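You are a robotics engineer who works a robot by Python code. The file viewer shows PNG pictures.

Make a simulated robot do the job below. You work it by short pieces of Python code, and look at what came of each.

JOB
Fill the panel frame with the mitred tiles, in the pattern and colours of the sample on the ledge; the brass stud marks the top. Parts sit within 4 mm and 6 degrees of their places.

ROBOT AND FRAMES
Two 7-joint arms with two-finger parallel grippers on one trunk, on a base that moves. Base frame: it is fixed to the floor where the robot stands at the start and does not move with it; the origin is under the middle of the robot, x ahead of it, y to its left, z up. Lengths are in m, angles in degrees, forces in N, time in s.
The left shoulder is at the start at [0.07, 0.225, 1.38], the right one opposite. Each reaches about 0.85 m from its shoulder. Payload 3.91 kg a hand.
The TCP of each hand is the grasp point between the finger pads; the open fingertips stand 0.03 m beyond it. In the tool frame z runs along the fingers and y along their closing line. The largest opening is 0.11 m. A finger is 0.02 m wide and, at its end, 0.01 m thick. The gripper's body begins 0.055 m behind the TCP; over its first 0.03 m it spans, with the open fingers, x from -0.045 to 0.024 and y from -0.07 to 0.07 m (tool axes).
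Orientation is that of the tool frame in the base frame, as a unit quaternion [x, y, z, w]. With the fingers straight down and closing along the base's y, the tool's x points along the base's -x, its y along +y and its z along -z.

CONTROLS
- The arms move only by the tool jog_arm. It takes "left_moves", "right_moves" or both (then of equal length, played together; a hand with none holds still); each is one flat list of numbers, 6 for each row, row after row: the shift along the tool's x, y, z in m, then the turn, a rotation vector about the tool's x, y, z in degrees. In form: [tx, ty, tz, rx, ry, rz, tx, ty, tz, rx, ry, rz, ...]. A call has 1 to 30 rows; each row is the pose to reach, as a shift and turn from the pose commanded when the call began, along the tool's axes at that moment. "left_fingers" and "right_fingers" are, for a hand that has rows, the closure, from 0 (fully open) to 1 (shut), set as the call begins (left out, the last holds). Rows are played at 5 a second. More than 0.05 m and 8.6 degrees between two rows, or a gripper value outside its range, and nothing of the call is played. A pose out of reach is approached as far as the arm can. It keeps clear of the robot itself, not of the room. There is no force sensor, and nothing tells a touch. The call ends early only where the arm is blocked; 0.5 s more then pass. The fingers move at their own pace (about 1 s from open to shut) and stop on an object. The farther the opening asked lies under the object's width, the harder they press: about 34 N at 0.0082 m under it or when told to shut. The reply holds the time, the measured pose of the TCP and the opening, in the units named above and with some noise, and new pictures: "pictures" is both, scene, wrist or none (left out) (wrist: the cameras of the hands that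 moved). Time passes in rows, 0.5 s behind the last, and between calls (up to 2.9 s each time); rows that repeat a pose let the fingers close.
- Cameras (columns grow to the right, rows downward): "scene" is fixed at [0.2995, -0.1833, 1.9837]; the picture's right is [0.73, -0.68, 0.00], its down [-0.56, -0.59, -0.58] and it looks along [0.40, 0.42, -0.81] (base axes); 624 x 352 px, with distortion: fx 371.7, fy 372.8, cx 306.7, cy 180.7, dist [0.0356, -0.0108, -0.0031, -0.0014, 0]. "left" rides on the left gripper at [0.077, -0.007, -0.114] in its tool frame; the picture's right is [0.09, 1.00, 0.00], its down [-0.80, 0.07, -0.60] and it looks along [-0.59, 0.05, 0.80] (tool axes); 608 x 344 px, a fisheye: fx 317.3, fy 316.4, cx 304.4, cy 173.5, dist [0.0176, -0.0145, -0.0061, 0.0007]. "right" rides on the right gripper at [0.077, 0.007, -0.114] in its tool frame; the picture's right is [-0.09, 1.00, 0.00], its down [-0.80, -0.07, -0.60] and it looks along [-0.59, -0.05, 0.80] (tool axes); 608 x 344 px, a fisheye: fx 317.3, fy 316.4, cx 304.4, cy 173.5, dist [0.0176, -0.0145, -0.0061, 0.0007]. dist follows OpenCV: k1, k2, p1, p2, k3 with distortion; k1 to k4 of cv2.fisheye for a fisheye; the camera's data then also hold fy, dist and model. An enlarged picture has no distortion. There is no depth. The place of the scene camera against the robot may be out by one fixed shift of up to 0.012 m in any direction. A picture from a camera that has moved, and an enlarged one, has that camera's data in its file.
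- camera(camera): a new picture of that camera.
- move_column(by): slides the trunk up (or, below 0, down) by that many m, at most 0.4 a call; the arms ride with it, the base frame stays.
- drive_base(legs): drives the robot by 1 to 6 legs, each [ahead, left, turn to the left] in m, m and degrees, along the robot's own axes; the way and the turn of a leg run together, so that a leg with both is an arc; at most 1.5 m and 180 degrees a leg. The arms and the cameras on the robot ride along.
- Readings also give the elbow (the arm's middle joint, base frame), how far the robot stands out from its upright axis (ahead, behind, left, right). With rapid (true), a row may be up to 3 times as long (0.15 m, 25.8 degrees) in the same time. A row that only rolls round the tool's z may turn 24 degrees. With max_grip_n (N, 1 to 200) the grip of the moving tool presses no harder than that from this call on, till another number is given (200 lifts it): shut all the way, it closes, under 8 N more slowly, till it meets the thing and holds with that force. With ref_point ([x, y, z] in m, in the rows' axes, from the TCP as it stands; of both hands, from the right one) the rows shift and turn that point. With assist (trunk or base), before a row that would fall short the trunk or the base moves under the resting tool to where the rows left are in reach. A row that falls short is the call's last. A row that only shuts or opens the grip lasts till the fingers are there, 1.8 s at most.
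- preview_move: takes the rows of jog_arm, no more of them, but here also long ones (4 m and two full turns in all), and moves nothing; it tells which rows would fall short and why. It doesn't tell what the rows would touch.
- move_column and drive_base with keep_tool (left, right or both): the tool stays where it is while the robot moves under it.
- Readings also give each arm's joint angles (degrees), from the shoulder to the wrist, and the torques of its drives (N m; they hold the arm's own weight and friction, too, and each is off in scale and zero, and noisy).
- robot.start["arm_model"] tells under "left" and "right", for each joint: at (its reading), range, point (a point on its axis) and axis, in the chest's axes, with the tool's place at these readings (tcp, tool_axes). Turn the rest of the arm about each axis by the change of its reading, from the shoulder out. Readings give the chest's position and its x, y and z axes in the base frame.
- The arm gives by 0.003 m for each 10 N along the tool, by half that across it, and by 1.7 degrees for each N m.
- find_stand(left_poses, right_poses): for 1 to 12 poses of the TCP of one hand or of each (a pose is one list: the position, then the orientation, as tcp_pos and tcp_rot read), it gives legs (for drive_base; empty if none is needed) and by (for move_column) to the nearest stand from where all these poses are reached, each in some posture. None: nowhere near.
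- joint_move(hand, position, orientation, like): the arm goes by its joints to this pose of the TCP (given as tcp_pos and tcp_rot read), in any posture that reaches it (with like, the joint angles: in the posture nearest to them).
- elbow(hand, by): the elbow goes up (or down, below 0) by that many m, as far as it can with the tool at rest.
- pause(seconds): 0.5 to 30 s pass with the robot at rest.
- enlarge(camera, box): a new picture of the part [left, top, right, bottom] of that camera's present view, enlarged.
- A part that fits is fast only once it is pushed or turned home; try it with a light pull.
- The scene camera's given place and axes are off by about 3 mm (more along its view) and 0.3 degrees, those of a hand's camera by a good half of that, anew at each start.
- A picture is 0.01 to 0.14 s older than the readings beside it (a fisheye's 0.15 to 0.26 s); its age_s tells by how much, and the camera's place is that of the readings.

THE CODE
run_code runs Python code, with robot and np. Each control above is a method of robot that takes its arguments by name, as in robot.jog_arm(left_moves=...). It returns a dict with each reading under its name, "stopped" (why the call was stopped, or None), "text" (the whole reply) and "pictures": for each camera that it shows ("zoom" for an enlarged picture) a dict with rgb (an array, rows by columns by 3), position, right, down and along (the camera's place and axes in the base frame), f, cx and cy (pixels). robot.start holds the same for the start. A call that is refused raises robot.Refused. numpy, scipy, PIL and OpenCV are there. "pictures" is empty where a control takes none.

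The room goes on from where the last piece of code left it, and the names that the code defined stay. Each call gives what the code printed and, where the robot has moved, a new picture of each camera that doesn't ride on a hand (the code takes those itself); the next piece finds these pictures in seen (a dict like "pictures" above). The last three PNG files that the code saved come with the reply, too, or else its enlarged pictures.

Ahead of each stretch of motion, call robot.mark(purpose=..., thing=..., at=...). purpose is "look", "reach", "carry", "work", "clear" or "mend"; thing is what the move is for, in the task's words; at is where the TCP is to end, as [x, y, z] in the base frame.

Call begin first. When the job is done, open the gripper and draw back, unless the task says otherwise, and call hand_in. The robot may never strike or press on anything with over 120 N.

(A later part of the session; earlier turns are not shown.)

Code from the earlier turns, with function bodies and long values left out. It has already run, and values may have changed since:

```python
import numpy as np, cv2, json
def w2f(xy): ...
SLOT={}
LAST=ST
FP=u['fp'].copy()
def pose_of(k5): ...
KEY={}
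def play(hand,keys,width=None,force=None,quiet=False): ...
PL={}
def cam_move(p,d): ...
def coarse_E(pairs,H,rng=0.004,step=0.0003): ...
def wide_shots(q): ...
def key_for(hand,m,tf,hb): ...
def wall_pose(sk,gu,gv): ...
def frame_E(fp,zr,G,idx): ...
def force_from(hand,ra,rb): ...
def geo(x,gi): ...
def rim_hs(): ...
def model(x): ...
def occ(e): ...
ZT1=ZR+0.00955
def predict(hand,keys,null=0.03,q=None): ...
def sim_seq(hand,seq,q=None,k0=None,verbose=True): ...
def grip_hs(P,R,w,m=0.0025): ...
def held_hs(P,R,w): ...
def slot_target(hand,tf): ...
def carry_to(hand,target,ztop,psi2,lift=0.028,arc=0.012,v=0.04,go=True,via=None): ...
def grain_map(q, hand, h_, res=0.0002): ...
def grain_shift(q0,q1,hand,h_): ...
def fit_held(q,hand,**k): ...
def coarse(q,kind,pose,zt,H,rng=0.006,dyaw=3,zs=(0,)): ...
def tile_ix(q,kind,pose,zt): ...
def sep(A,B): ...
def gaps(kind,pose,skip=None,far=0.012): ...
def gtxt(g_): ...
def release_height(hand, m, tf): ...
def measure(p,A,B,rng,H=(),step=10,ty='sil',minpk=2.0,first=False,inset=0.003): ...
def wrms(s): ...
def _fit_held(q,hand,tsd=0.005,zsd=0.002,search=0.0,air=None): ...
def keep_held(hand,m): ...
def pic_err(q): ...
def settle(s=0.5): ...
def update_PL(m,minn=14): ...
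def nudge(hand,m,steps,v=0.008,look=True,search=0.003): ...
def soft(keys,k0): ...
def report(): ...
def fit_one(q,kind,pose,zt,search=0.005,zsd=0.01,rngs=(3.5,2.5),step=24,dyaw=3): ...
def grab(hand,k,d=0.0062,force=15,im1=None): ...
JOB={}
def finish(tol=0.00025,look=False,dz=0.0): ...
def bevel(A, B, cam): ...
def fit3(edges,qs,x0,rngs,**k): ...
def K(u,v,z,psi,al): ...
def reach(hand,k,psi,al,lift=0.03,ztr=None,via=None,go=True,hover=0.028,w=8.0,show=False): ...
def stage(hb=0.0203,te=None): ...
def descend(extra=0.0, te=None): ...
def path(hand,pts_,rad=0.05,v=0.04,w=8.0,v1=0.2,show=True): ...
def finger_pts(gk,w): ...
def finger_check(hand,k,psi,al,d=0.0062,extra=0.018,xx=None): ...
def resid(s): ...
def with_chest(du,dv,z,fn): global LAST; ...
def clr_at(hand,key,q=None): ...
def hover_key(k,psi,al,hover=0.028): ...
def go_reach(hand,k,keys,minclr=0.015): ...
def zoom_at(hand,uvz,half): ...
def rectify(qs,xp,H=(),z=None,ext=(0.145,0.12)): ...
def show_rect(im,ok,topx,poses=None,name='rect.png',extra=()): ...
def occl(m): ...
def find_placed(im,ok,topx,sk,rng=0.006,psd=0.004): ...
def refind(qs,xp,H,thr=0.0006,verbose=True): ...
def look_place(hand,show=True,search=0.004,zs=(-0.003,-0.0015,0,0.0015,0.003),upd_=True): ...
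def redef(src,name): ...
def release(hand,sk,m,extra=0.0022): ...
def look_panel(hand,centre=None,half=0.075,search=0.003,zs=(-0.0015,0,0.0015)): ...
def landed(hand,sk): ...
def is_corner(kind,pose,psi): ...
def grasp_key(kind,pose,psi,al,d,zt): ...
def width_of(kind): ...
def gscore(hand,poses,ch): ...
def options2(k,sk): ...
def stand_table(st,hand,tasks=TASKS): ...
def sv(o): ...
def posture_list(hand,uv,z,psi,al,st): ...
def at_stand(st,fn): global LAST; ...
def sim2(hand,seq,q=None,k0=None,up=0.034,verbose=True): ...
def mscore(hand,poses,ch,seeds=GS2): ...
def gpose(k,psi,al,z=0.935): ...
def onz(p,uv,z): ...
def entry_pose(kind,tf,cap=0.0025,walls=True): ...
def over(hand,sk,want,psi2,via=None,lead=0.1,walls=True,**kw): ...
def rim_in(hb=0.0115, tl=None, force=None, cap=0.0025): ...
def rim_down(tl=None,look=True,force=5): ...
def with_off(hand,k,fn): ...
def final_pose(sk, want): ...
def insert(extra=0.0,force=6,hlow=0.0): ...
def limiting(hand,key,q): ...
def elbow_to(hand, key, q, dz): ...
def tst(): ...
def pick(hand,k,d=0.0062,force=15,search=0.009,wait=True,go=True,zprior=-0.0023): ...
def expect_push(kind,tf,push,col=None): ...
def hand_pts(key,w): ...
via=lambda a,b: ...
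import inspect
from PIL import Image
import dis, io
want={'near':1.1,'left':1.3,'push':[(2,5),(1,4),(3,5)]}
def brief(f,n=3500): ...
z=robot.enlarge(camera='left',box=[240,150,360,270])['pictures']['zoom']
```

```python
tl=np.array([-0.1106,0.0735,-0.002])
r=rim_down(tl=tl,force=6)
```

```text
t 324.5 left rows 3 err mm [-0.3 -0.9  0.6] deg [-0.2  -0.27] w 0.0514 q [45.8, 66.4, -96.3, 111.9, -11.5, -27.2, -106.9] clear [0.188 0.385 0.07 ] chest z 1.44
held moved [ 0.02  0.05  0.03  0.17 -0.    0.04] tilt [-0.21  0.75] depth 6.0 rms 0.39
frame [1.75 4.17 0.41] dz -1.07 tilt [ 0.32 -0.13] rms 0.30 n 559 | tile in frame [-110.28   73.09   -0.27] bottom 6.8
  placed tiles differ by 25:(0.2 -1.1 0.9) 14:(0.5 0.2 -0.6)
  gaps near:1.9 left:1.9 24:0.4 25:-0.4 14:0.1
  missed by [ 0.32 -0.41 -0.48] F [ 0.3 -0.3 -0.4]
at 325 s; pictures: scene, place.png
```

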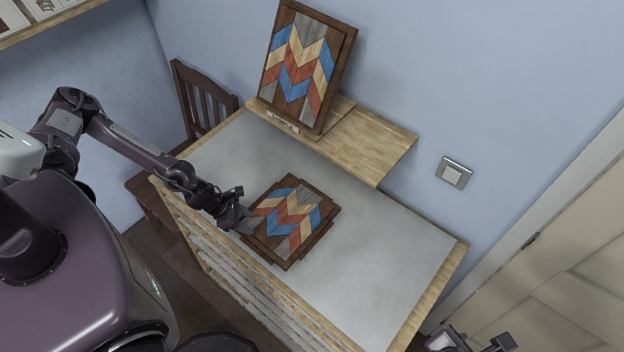

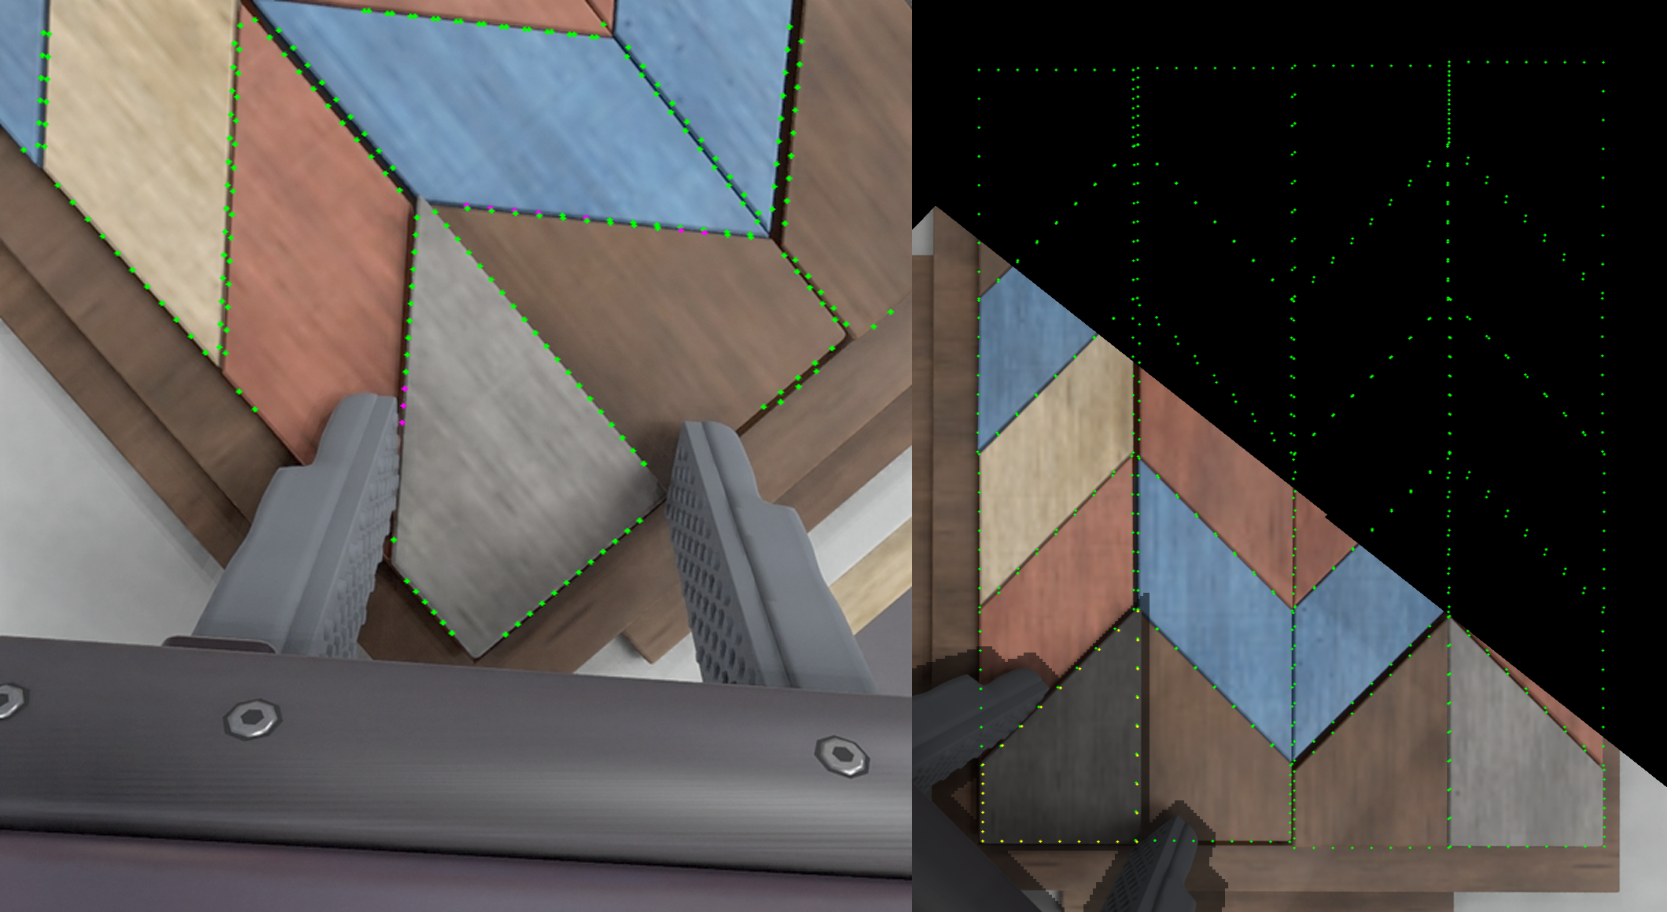

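```python
release('left',(1,5),JOB['m'])
settle()
look_panel('left',centre=None)
report()
```

```text
t 326.2 left rows 1 err mm [-2.  -2.3  1. ] deg [-0.1   0.09] w 0.0593 q [45.6, 66.5, -96.3, 111.9, -10.9, -27.0, -107.2] clear [0.19  0.388 0.07 ] chest z 1.44
  found moved 25:(-1.3 -1.3 1.0)
frame [ 3.37  3.06 -0.32] dz -1.43 rms 0.42
  placed tiles differ by 45:(-0.4 -0.2 0.6) 34:(-0.8 0.3 0.7) 35:(-1.0 -0.5 0.9) 23:(-1.6 1.0 0.7) 24:(-1.6 0.3 0.7) 25:(-0.3 0.1 0.3) 12:(-1.9 1.6 0.5) 13:(-1.9 1.1 0.6) 14:(-1.5 0.7 -0.2) 15:(-1.3 0.6 0.8)
(1, 1) brownA off -0.8 -0.2 mm -0.0 deg | far:1.6 left:0.7 21:1.5 22:1.5 12:-0.2
(1, 2) blue3 off -0.6 0.6 mm -0.2 deg | left:-0.3 21:2.4 22:2.1 23:2.9 11:-0.2 13:-0.0
(1, 3) cream4 off 0.0 0.3 mm 0.5 deg | left:0.2 22:2.5 23:1.9 24:2.1 12:-0.0 14:0.5
(1, 4) red3 off -0.1 -0.1 mm 0.7 deg | left:0.6 23:2.2 24:1.5 25:2.1 13:0.5 15:0.4
(1, 5) greyE off 0.2 -1.0 mm 0.4 deg | near:0.8 left:1.4 24:1.1 25:1.0 14:0.4
(2, 1) greyC off -0.2 -1.1 mm -0.0 deg | far:1.0 31:0.8 32:0.9 22:0.1 11:1.5 12:2.4
(2, 2) cream3 off 0.4 -0.9 mm -0.2 deg | 31:1.4 32:0.7 33:1.3 21:0.1 23:1.8 11:1.5 12:2.1 13:2.5
(2, 3) red1 off -1.6 -1.0 mm 0.2 deg | 32:2.1 33:0.9 34:0.6 22:1.8 24:-0.3 12:2.9 13:1.9 14:2.2
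(2, 4) blue4 off 0.0 -0.9 mm 0.3 deg | 33:2.2 34:0.8 35:2.2 23:-0.3 25:0.3 13:2.1 14:1.5 15:1.1
(2, 5) brownB off -0.1 -1.6 mm 0.7 deg | near:0.4 34:1.7 35:0.3 24:0.3 14:2.1 15:1.0
(3, 1) greyD off 0.5 -1.2 mm -0.1 deg | far:0.3 41:-0.0 42:0.2 32:0.6 21:0.8 22:1.4
(3, 2) cream1 off -0.1 -0.9 mm 0.2 deg | 41:2.2 43:0.8 42:0.0 31:0.6 33:-0.1 21:0.9 22:0.7 23:2.1
(3, 3) red2 off 1.2 -1.4 mm -0.0 deg | 44:1.1 43:0.2 42:-0.1 32:-0.1 34:0.2 22:1.3 23:0.9 24:2.2
(3, 4) blue2 off 1.4 -1.1 mm 0.2 deg | 45:2.2 44:-0.1 43:0.8 33:0.2 35:2.1 23:0.6 24:0.8 25:1.7
(3, 5) brownG off -1.3 -1.3 mm 0.5 deg | near:-0.7 45:0.4 44:1.6 34:2.1 24:2.2 25:0.3
(4, 1) brownH off 1.7 -0.6 mm -0.2 deg | far:-1.0 right:-0.1 42:1.3 31:-0.0 32:2.2
(4, 2) blue1 off 0.7 -0.2 mm 0.1 deg | right:0.2 41:1.3 43:-0.1 31:0.2 32:0.0 33:-0.1
(4, 3) cream2 off 0.9 -0.9 mm -0.2 deg | right:-0.4 44:1.3 42:-0.1 32:0.8 33:0.2 34:0.8
(4, 4) red4 off 0.2 -0.4 mm 0.2 deg | right:-0.1 45:0.8 43:1.3 33:1.1 34:-0.1 35:1.6
(4, 5) greyF off -0.6 -1.0 mm 0.4 deg | near:0.1 right:-0.6 44:0.8 34:2.2 35:0.4
at 327 s; pictures: scene, after.png
```

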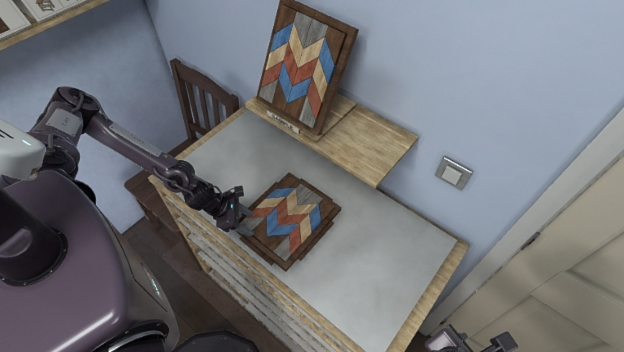

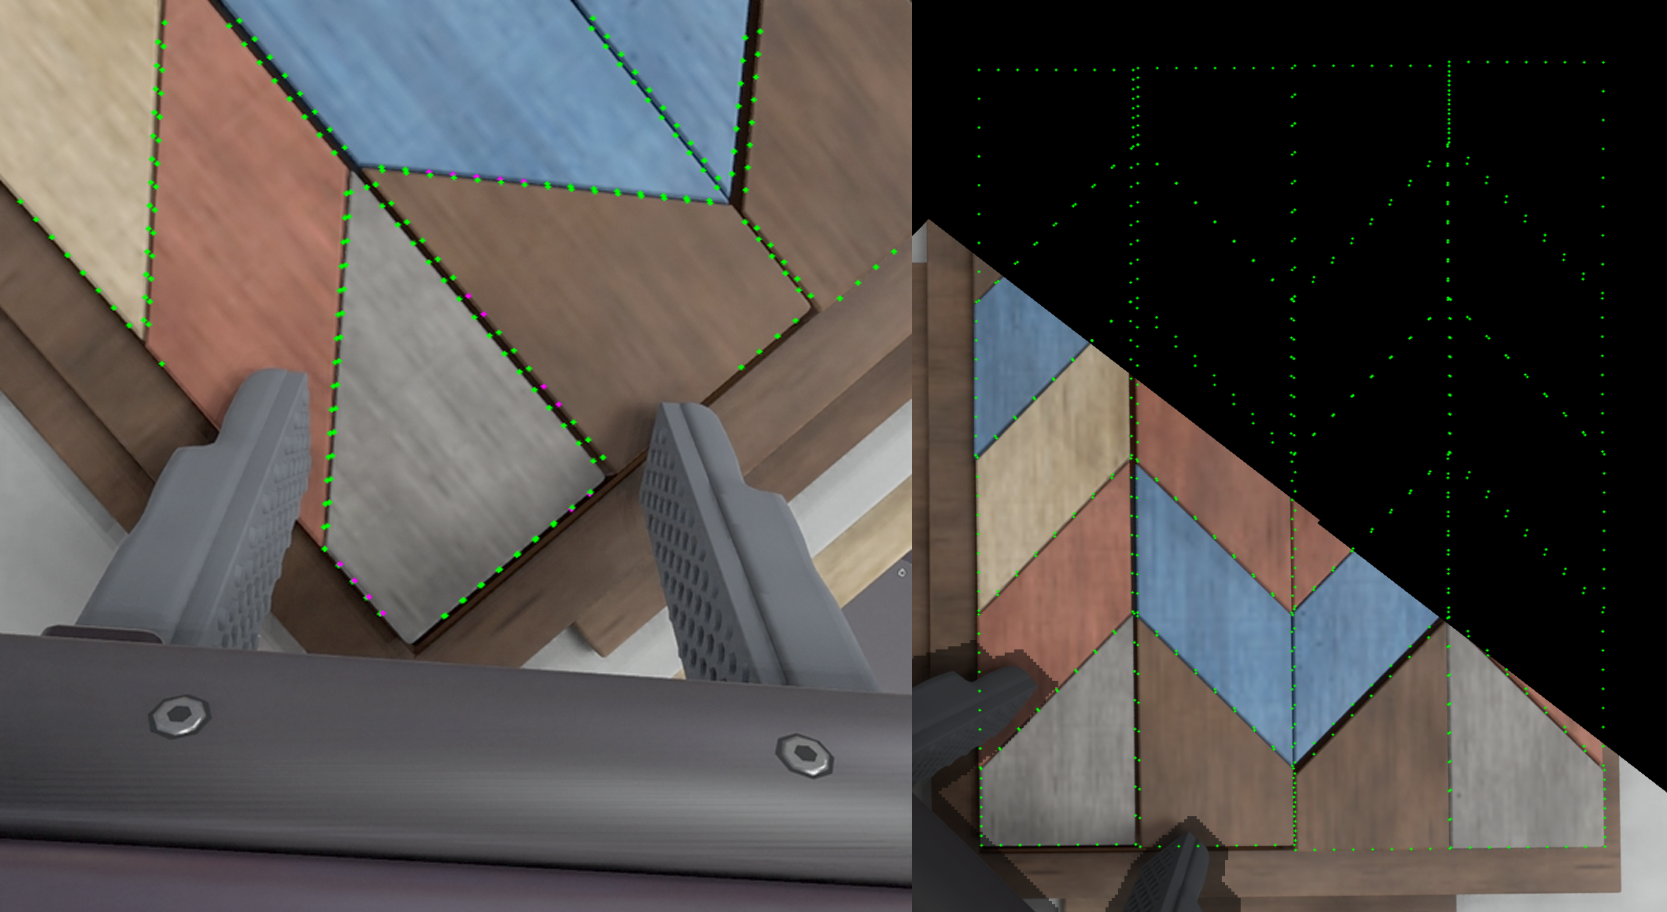

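```python
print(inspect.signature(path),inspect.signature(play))
k0=KEY['left'].copy(); u0,v0=w2f(k0[:2]); print(u0,v0,k0)
ks=[K(u0,v0,k0[2]+0.035,-45,33),K(-0.15,0.13,1.09,-45,50)]
keys=path('left',ks,rad=0.03,show=True)
print(len(keys))
```

```text
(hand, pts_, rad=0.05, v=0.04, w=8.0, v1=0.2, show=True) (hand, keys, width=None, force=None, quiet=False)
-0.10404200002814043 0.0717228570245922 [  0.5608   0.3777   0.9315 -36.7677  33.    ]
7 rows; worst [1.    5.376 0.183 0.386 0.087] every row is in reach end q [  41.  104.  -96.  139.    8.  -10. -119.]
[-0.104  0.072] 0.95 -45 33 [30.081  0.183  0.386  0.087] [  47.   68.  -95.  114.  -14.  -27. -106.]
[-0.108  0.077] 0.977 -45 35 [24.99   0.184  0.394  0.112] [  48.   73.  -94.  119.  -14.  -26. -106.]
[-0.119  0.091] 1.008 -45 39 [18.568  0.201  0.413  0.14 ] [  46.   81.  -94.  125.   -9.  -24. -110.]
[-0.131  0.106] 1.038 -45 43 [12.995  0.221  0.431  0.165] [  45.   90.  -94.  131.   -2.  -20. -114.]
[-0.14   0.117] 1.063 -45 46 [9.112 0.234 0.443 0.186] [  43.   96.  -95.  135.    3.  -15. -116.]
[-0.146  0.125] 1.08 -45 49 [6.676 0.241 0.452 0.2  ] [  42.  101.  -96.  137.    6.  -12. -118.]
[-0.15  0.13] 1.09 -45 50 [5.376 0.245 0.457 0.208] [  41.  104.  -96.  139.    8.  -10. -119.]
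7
at 327 s; pictures: scene
```

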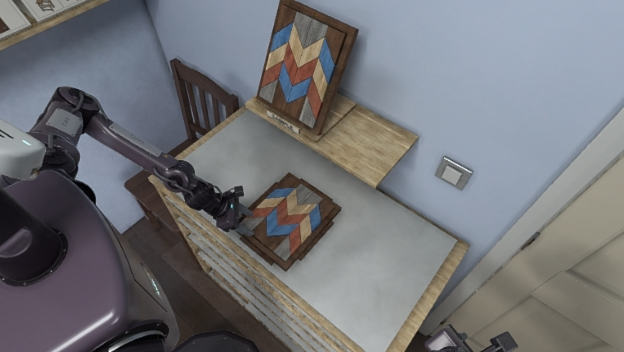

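```python
ks=[K(u0,v0,k0[2]+0.035,-45,33),K(-0.115,0.135,1.07,-45,46)]
keys=path('left',ks,rad=0.03,show=True)
pp=pose_of(keys[-1]); print(pp[0])
```

```text
6 rows; worst [ 1.    12.077  0.181  0.386  0.088] every row is in reach end q [  46.   98.  -92.  132.   -3.  -11. -113.]
[-0.104  0.072] 0.951 -45 33 [29.841  0.182  0.386  0.088] [  47.   69.  -95.  114.  -15.  -27. -106.]
[-0.106  0.081] 0.98 -45 35 [24.777  0.181  0.391  0.116] [  48.   74.  -93.  119.  -15.  -25. -106.]
[-0.109  0.1  ] 1.013 -45 39 [19.301  0.191  0.404  0.145] [  47.   83.  -93.  125.  -10.  -21. -109.]
[-0.112  0.117] 1.04 -45 42 [15.504  0.201  0.411  0.168] [  47.   90.  -93.  128.   -7.  -17. -111.]
[-0.114  0.128] 1.059 -45 45 [13.233  0.207  0.416  0.184] [  46.   95.  -92.  131.   -4.  -13. -112.]
[-0.115  0.135] 1.07 -45 46 [12.077  0.208  0.418  0.193] [  46.   98.  -92.  132.   -3.  -11. -113.]
[0.5296 0.448  1.0977]
at 327 s; pictures: scene
```

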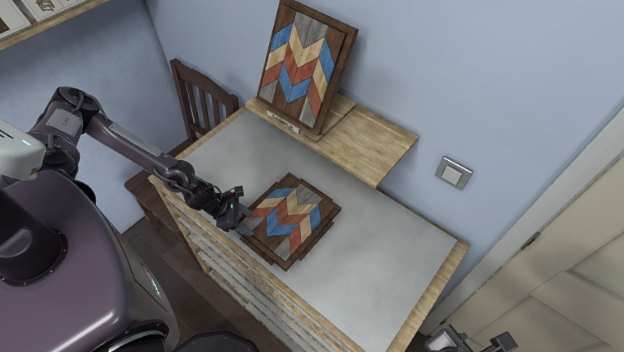

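```python
robot.mark(purpose='clear',thing='mitred tiles in the panel frame',at=[float(x) for x in pp[0]])
play('left',keys,width=0.11)
settle(0.8)
look_panel('left',centre=np.r_[FP[:2],ZT1],half=0.15,search=0.006,zs=(-0.003,-0.0015,0,0.0015,0.003))
report()
z=robot.enlarge(camera='scene',box=[225,165,350,280])['pictures']['zoom']
z2=robot.enlarge(camera='scene',box=[235,0,380,145])['pictures']['zoom']
a=Image.fromarray(z['rgb']); b_=Image.fromarray(z2['rgb'])
im=Image.new('RGB',(a.width+b_.width,max(a.height,b_.height))); im.paste(a,(0,0)); im.paste(b_,(a.width,0)); im.save('final.png')
ZS,ZS2=z,z2
```

```text
t 328.8 left rows 6 err mm [-2.2 -1.8  0.3] deg [ 0.13 -0.2 ] w 0.1101 q [46.0, 97.8, -92.9, 133.0, -2.3, -12.3, -112.9] clear [0.21  0.42  0.194] chest z 1.44
  found moved 23:(1.3 -1.3 0.0) 24:(0.9 -1.0 0.0) 25:(1.2 -0.4 -0.5) 12:(1.4 -1.5 -0.5) 13:(1.2 -1.2 0.0) 14:(1.3 -0.7 -0.5) 15:(1.7 -0.5 0.0)
frame [1.91 4.45 0.34] dz -0.80 rms 0.41
  placed tiles differ by 45:(0.3 -0.3 -0.4) 44:(0.3 -0.4 -0.1) 43:(0.1 -0.3 -0.0) 42:(-0.1 -0.5 -0.1) 32:(0.2 -0.4 -0.1) 33:(-0.5 -0.5 0.1) 34:(0.5 -0.7 -0.1) 35:(0.6 -0.4 -0.2) 21:(0.5 -0.4 0.1) 22:(0.2 -0.5 0.1) 23:(-0.3 0.2 -0.5) 24:(0.1 0.1 -0.3) 25:(0.8 0.1 -0.3) 11:(0.3 -0.3 0.0) 13:(0.1 0.0 -0.4) 14:(0.3 -0.1 -0.4) 15:(0.2 0.1 -0.4)
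(1, 1) brownA off -0.6 -0.4 mm -0.0 deg | far:1.4 left:0.9 21:1.5 22:1.5 12:-0.3
(1, 2) blue3 off 0.8 -0.8 mm -0.6 deg | left:0.8 21:0.6 22:0.6 23:2.9 11:-0.3 13:0.1
(1, 3) cream4 off 1.3 -0.9 mm 0.2 deg | left:1.4 22:1.0 23:1.9 24:2.0 12:0.1 14:0.3
(1, 4) red3 off 1.4 -0.9 mm -0.1 deg | left:1.2 23:1.9 24:1.5 25:1.8 13:0.3 15:0.4
(1, 5) greyE off 2.1 -1.4 mm 0.0 deg | near:2.9 left:1.8 24:1.2 25:1.3 14:0.4
(2, 1) greyC off 0.0 -1.3 mm 0.0 deg | far:0.8 31:0.7 32:1.0 22:0.2 11:1.5 12:0.6
(2, 2) cream3 off 0.5 -1.1 mm -0.1 deg | 31:1.2 32:0.7 33:1.3 21:0.2 23:0.6 11:1.5 12:0.6 13:1.0
(2, 3) red1 off -0.5 -2.1 mm -0.1 deg | 32:0.9 33:0.1 34:0.1 22:0.6 24:-0.3 12:2.9 13:1.9 14:1.9
(2, 4) blue4 off 1.0 -1.8 mm 0.0 deg | 33:0.9 34:0.3 35:2.3 23:-0.3 25:0.0 13:2.0 14:1.5 15:1.2
(2, 5) brownB off 1.7 -1.9 mm -0.0 deg | near:2.5 34:0.7 35:0.2 24:0.0 14:1.8 15:1.3
(3, 1) greyD off 0.5 -1.3 mm -0.0 deg | far:0.3 41:-0.1 42:0.3 32:0.6 21:0.7 22:1.2
(3, 2) cream1 off -0.0 -1.1 mm 0.1 deg | 41:1.9 43:0.8 42:0.0 31:0.6 33:0.3 21:1.0 22:0.7 23:0.9
(3, 3) red2 off 1.0 -1.6 mm 0.0 deg | 44:0.8 43:0.1 42:0.1 32:0.3 34:-0.0 22:1.3 23:0.1 24:0.9
(3, 4) blue2 off 1.6 -1.5 mm 0.1 deg | 45:2.2 44:-0.3 43:0.5 33:-0.0 35:2.0 23:0.1 24:0.3 25:0.7
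(3, 5) brownG off -0.9 -1.5 mm 0.4 deg | near:-0.3 45:0.3 44:1.4 34:2.0 24:2.3 25:0.2
(4, 1) brownH off 1.7 -0.6 mm -0.2 deg | far:-1.0 right:-0.1 42:1.2 31:-0.1 32:1.9
(4, 2) blue1 off 0.6 -0.5 mm 0.1 deg | right:-0.0 41:1.2 43:-0.2 31:0.3 32:0.0 33:0.1
(4, 3) cream2 off 0.9 -1.1 mm -0.2 deg | right:-0.6 44:1.2 42:-0.2 32:0.8 33:0.1 34:0.5
(4, 4) red4 off 0.4 -0.6 mm 0.2 deg | right:-0.3 45:0.8 43:1.2 33:0.8 34:-0.3 35:1.4
(4, 5) greyF off -0.4 -1.2 mm 0.2 deg | near:0.3 right:-0.7 44:0.8 34:2.2 35:0.3
at 330 s; pictures: scene, after.png, final.png
```

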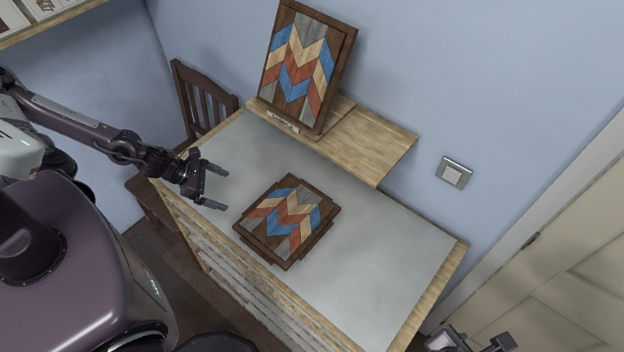

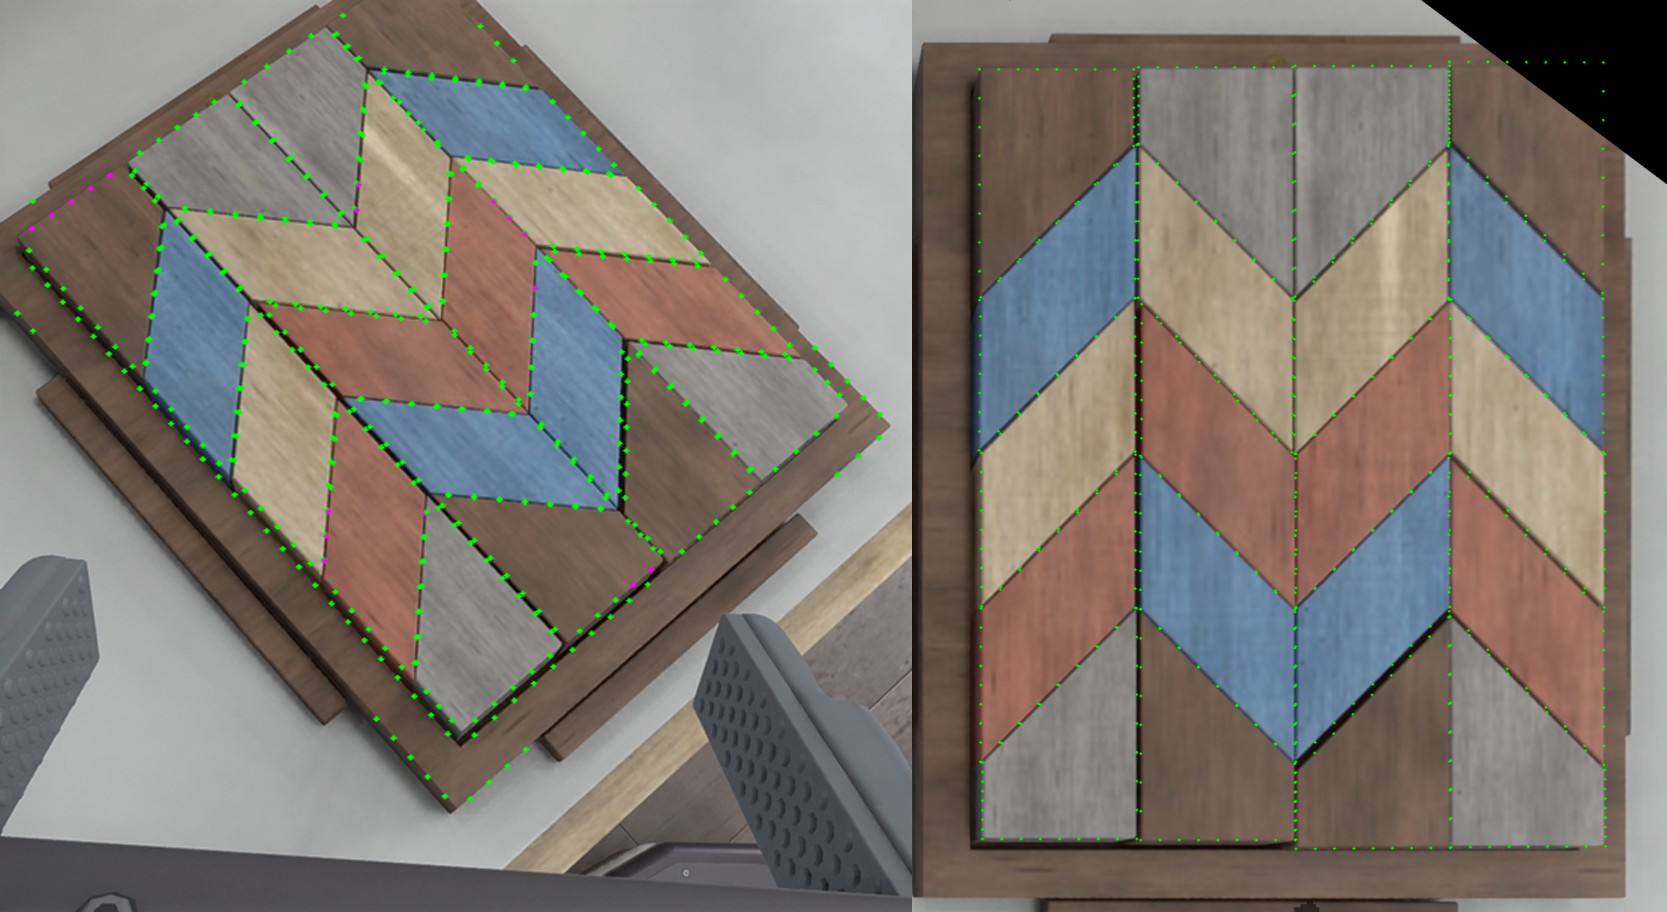

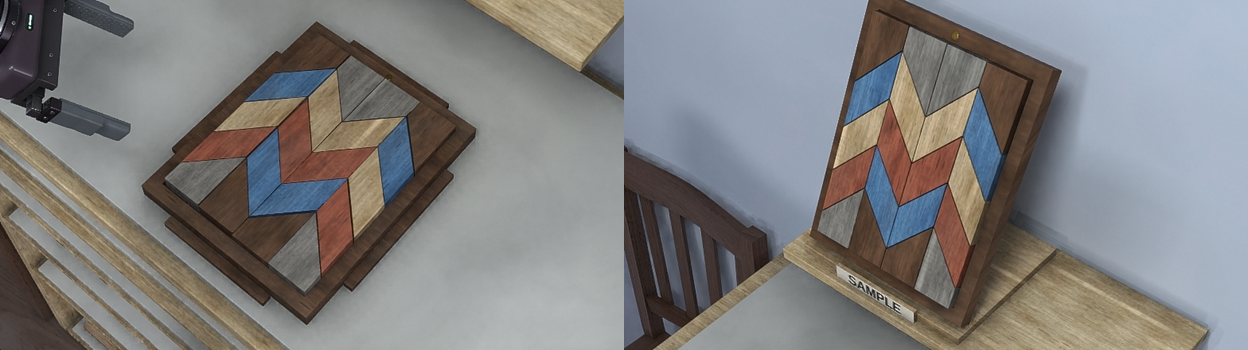

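```python
def zz(cam,box): return Image.fromarray(robot.enlarge(camera=cam,box=box)['pictures']['zoom']['rgb'])
ims=[zz('scene',[228,200,298,240]),zz('scene',[250,232,320,272]),zz('scene',[262,170,332,210]),zz('scene',[278,200,348,240])]
w,h=ims[0].size
im=Image.new('RGB',(2*w,2*h))
for i,a in enumerate(ims): im.paste(a,((i%2)*w,(i//2)*h))
im.save('flat_scene.png')
ims=[zz('left',[250,80,370,200]),zz('left',[190,0,320,130]),zz('left',[290,0,420,130])]
im=Image.new('RGB',(sum(a.width for a in ims),max(a.height for a in ims))); x=0
for a in ims: im.paste(a,(x,0)); x+=a.width
im.save('flat_hand.png')
print({k:round(float(np.hypot(*(PL[k]['pose'][:2]-SLOT[k]['pose'][:2]))*1000),1) for k in sorted(PL)}, len(PL))
print([ (k,LAST[k]) for k in LAST if 'width' in k])
```

```text
{(1, 1): 0.7, (1, 2): 1.1, (1, 3): 1.6, (1, 4): 1.7, (1, 5): 2.5, (2, 1): 1.3, (2, 2): 1.2, (2, 3): 2.2, (2, 4): 2.1, (2, 5): 2.6, (3, 1): 1.4, (3, 2): 1.1, (3, 3): 1.9, (3, 4): 2.2, (3, 5): 1.8, (4, 1): 1.8, (4, 2): 0.7, (4, 3): 1.4, (4, 4): 0.7, (4, 5): 1.2} 20
[('left_grip_width', 0.1101), ('right_grip_width', 0.0432)]
at 330 s; pictures: flat_scene.png, flat_hand.png
```

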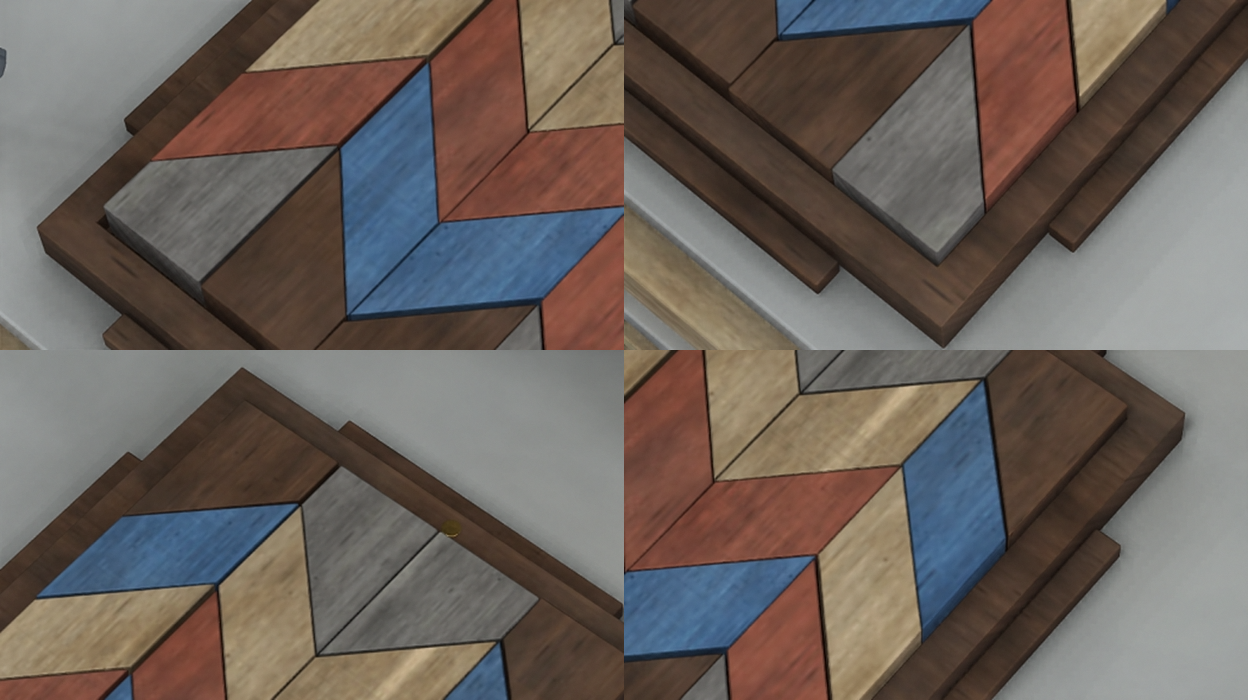

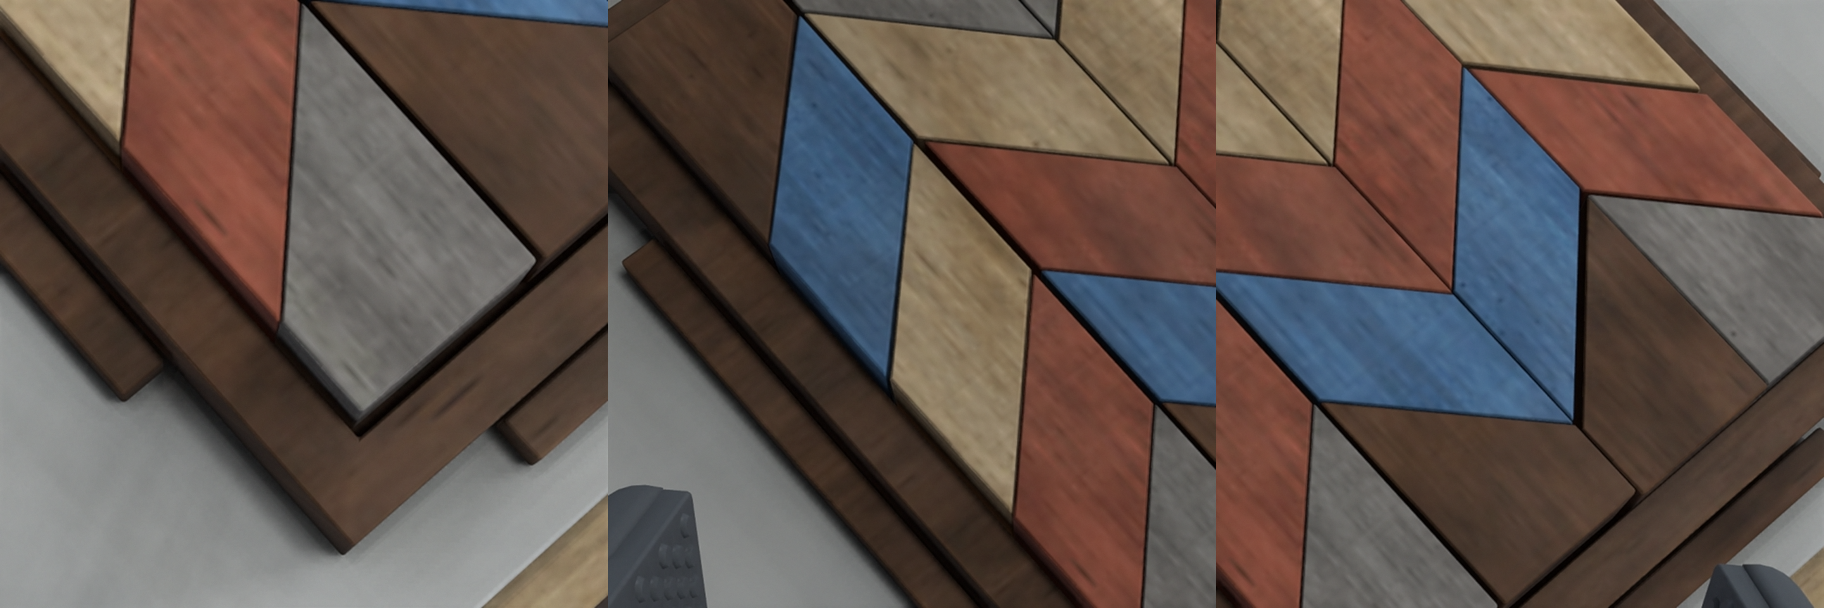

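Request:
hand_in()

```text
Handed in.
```

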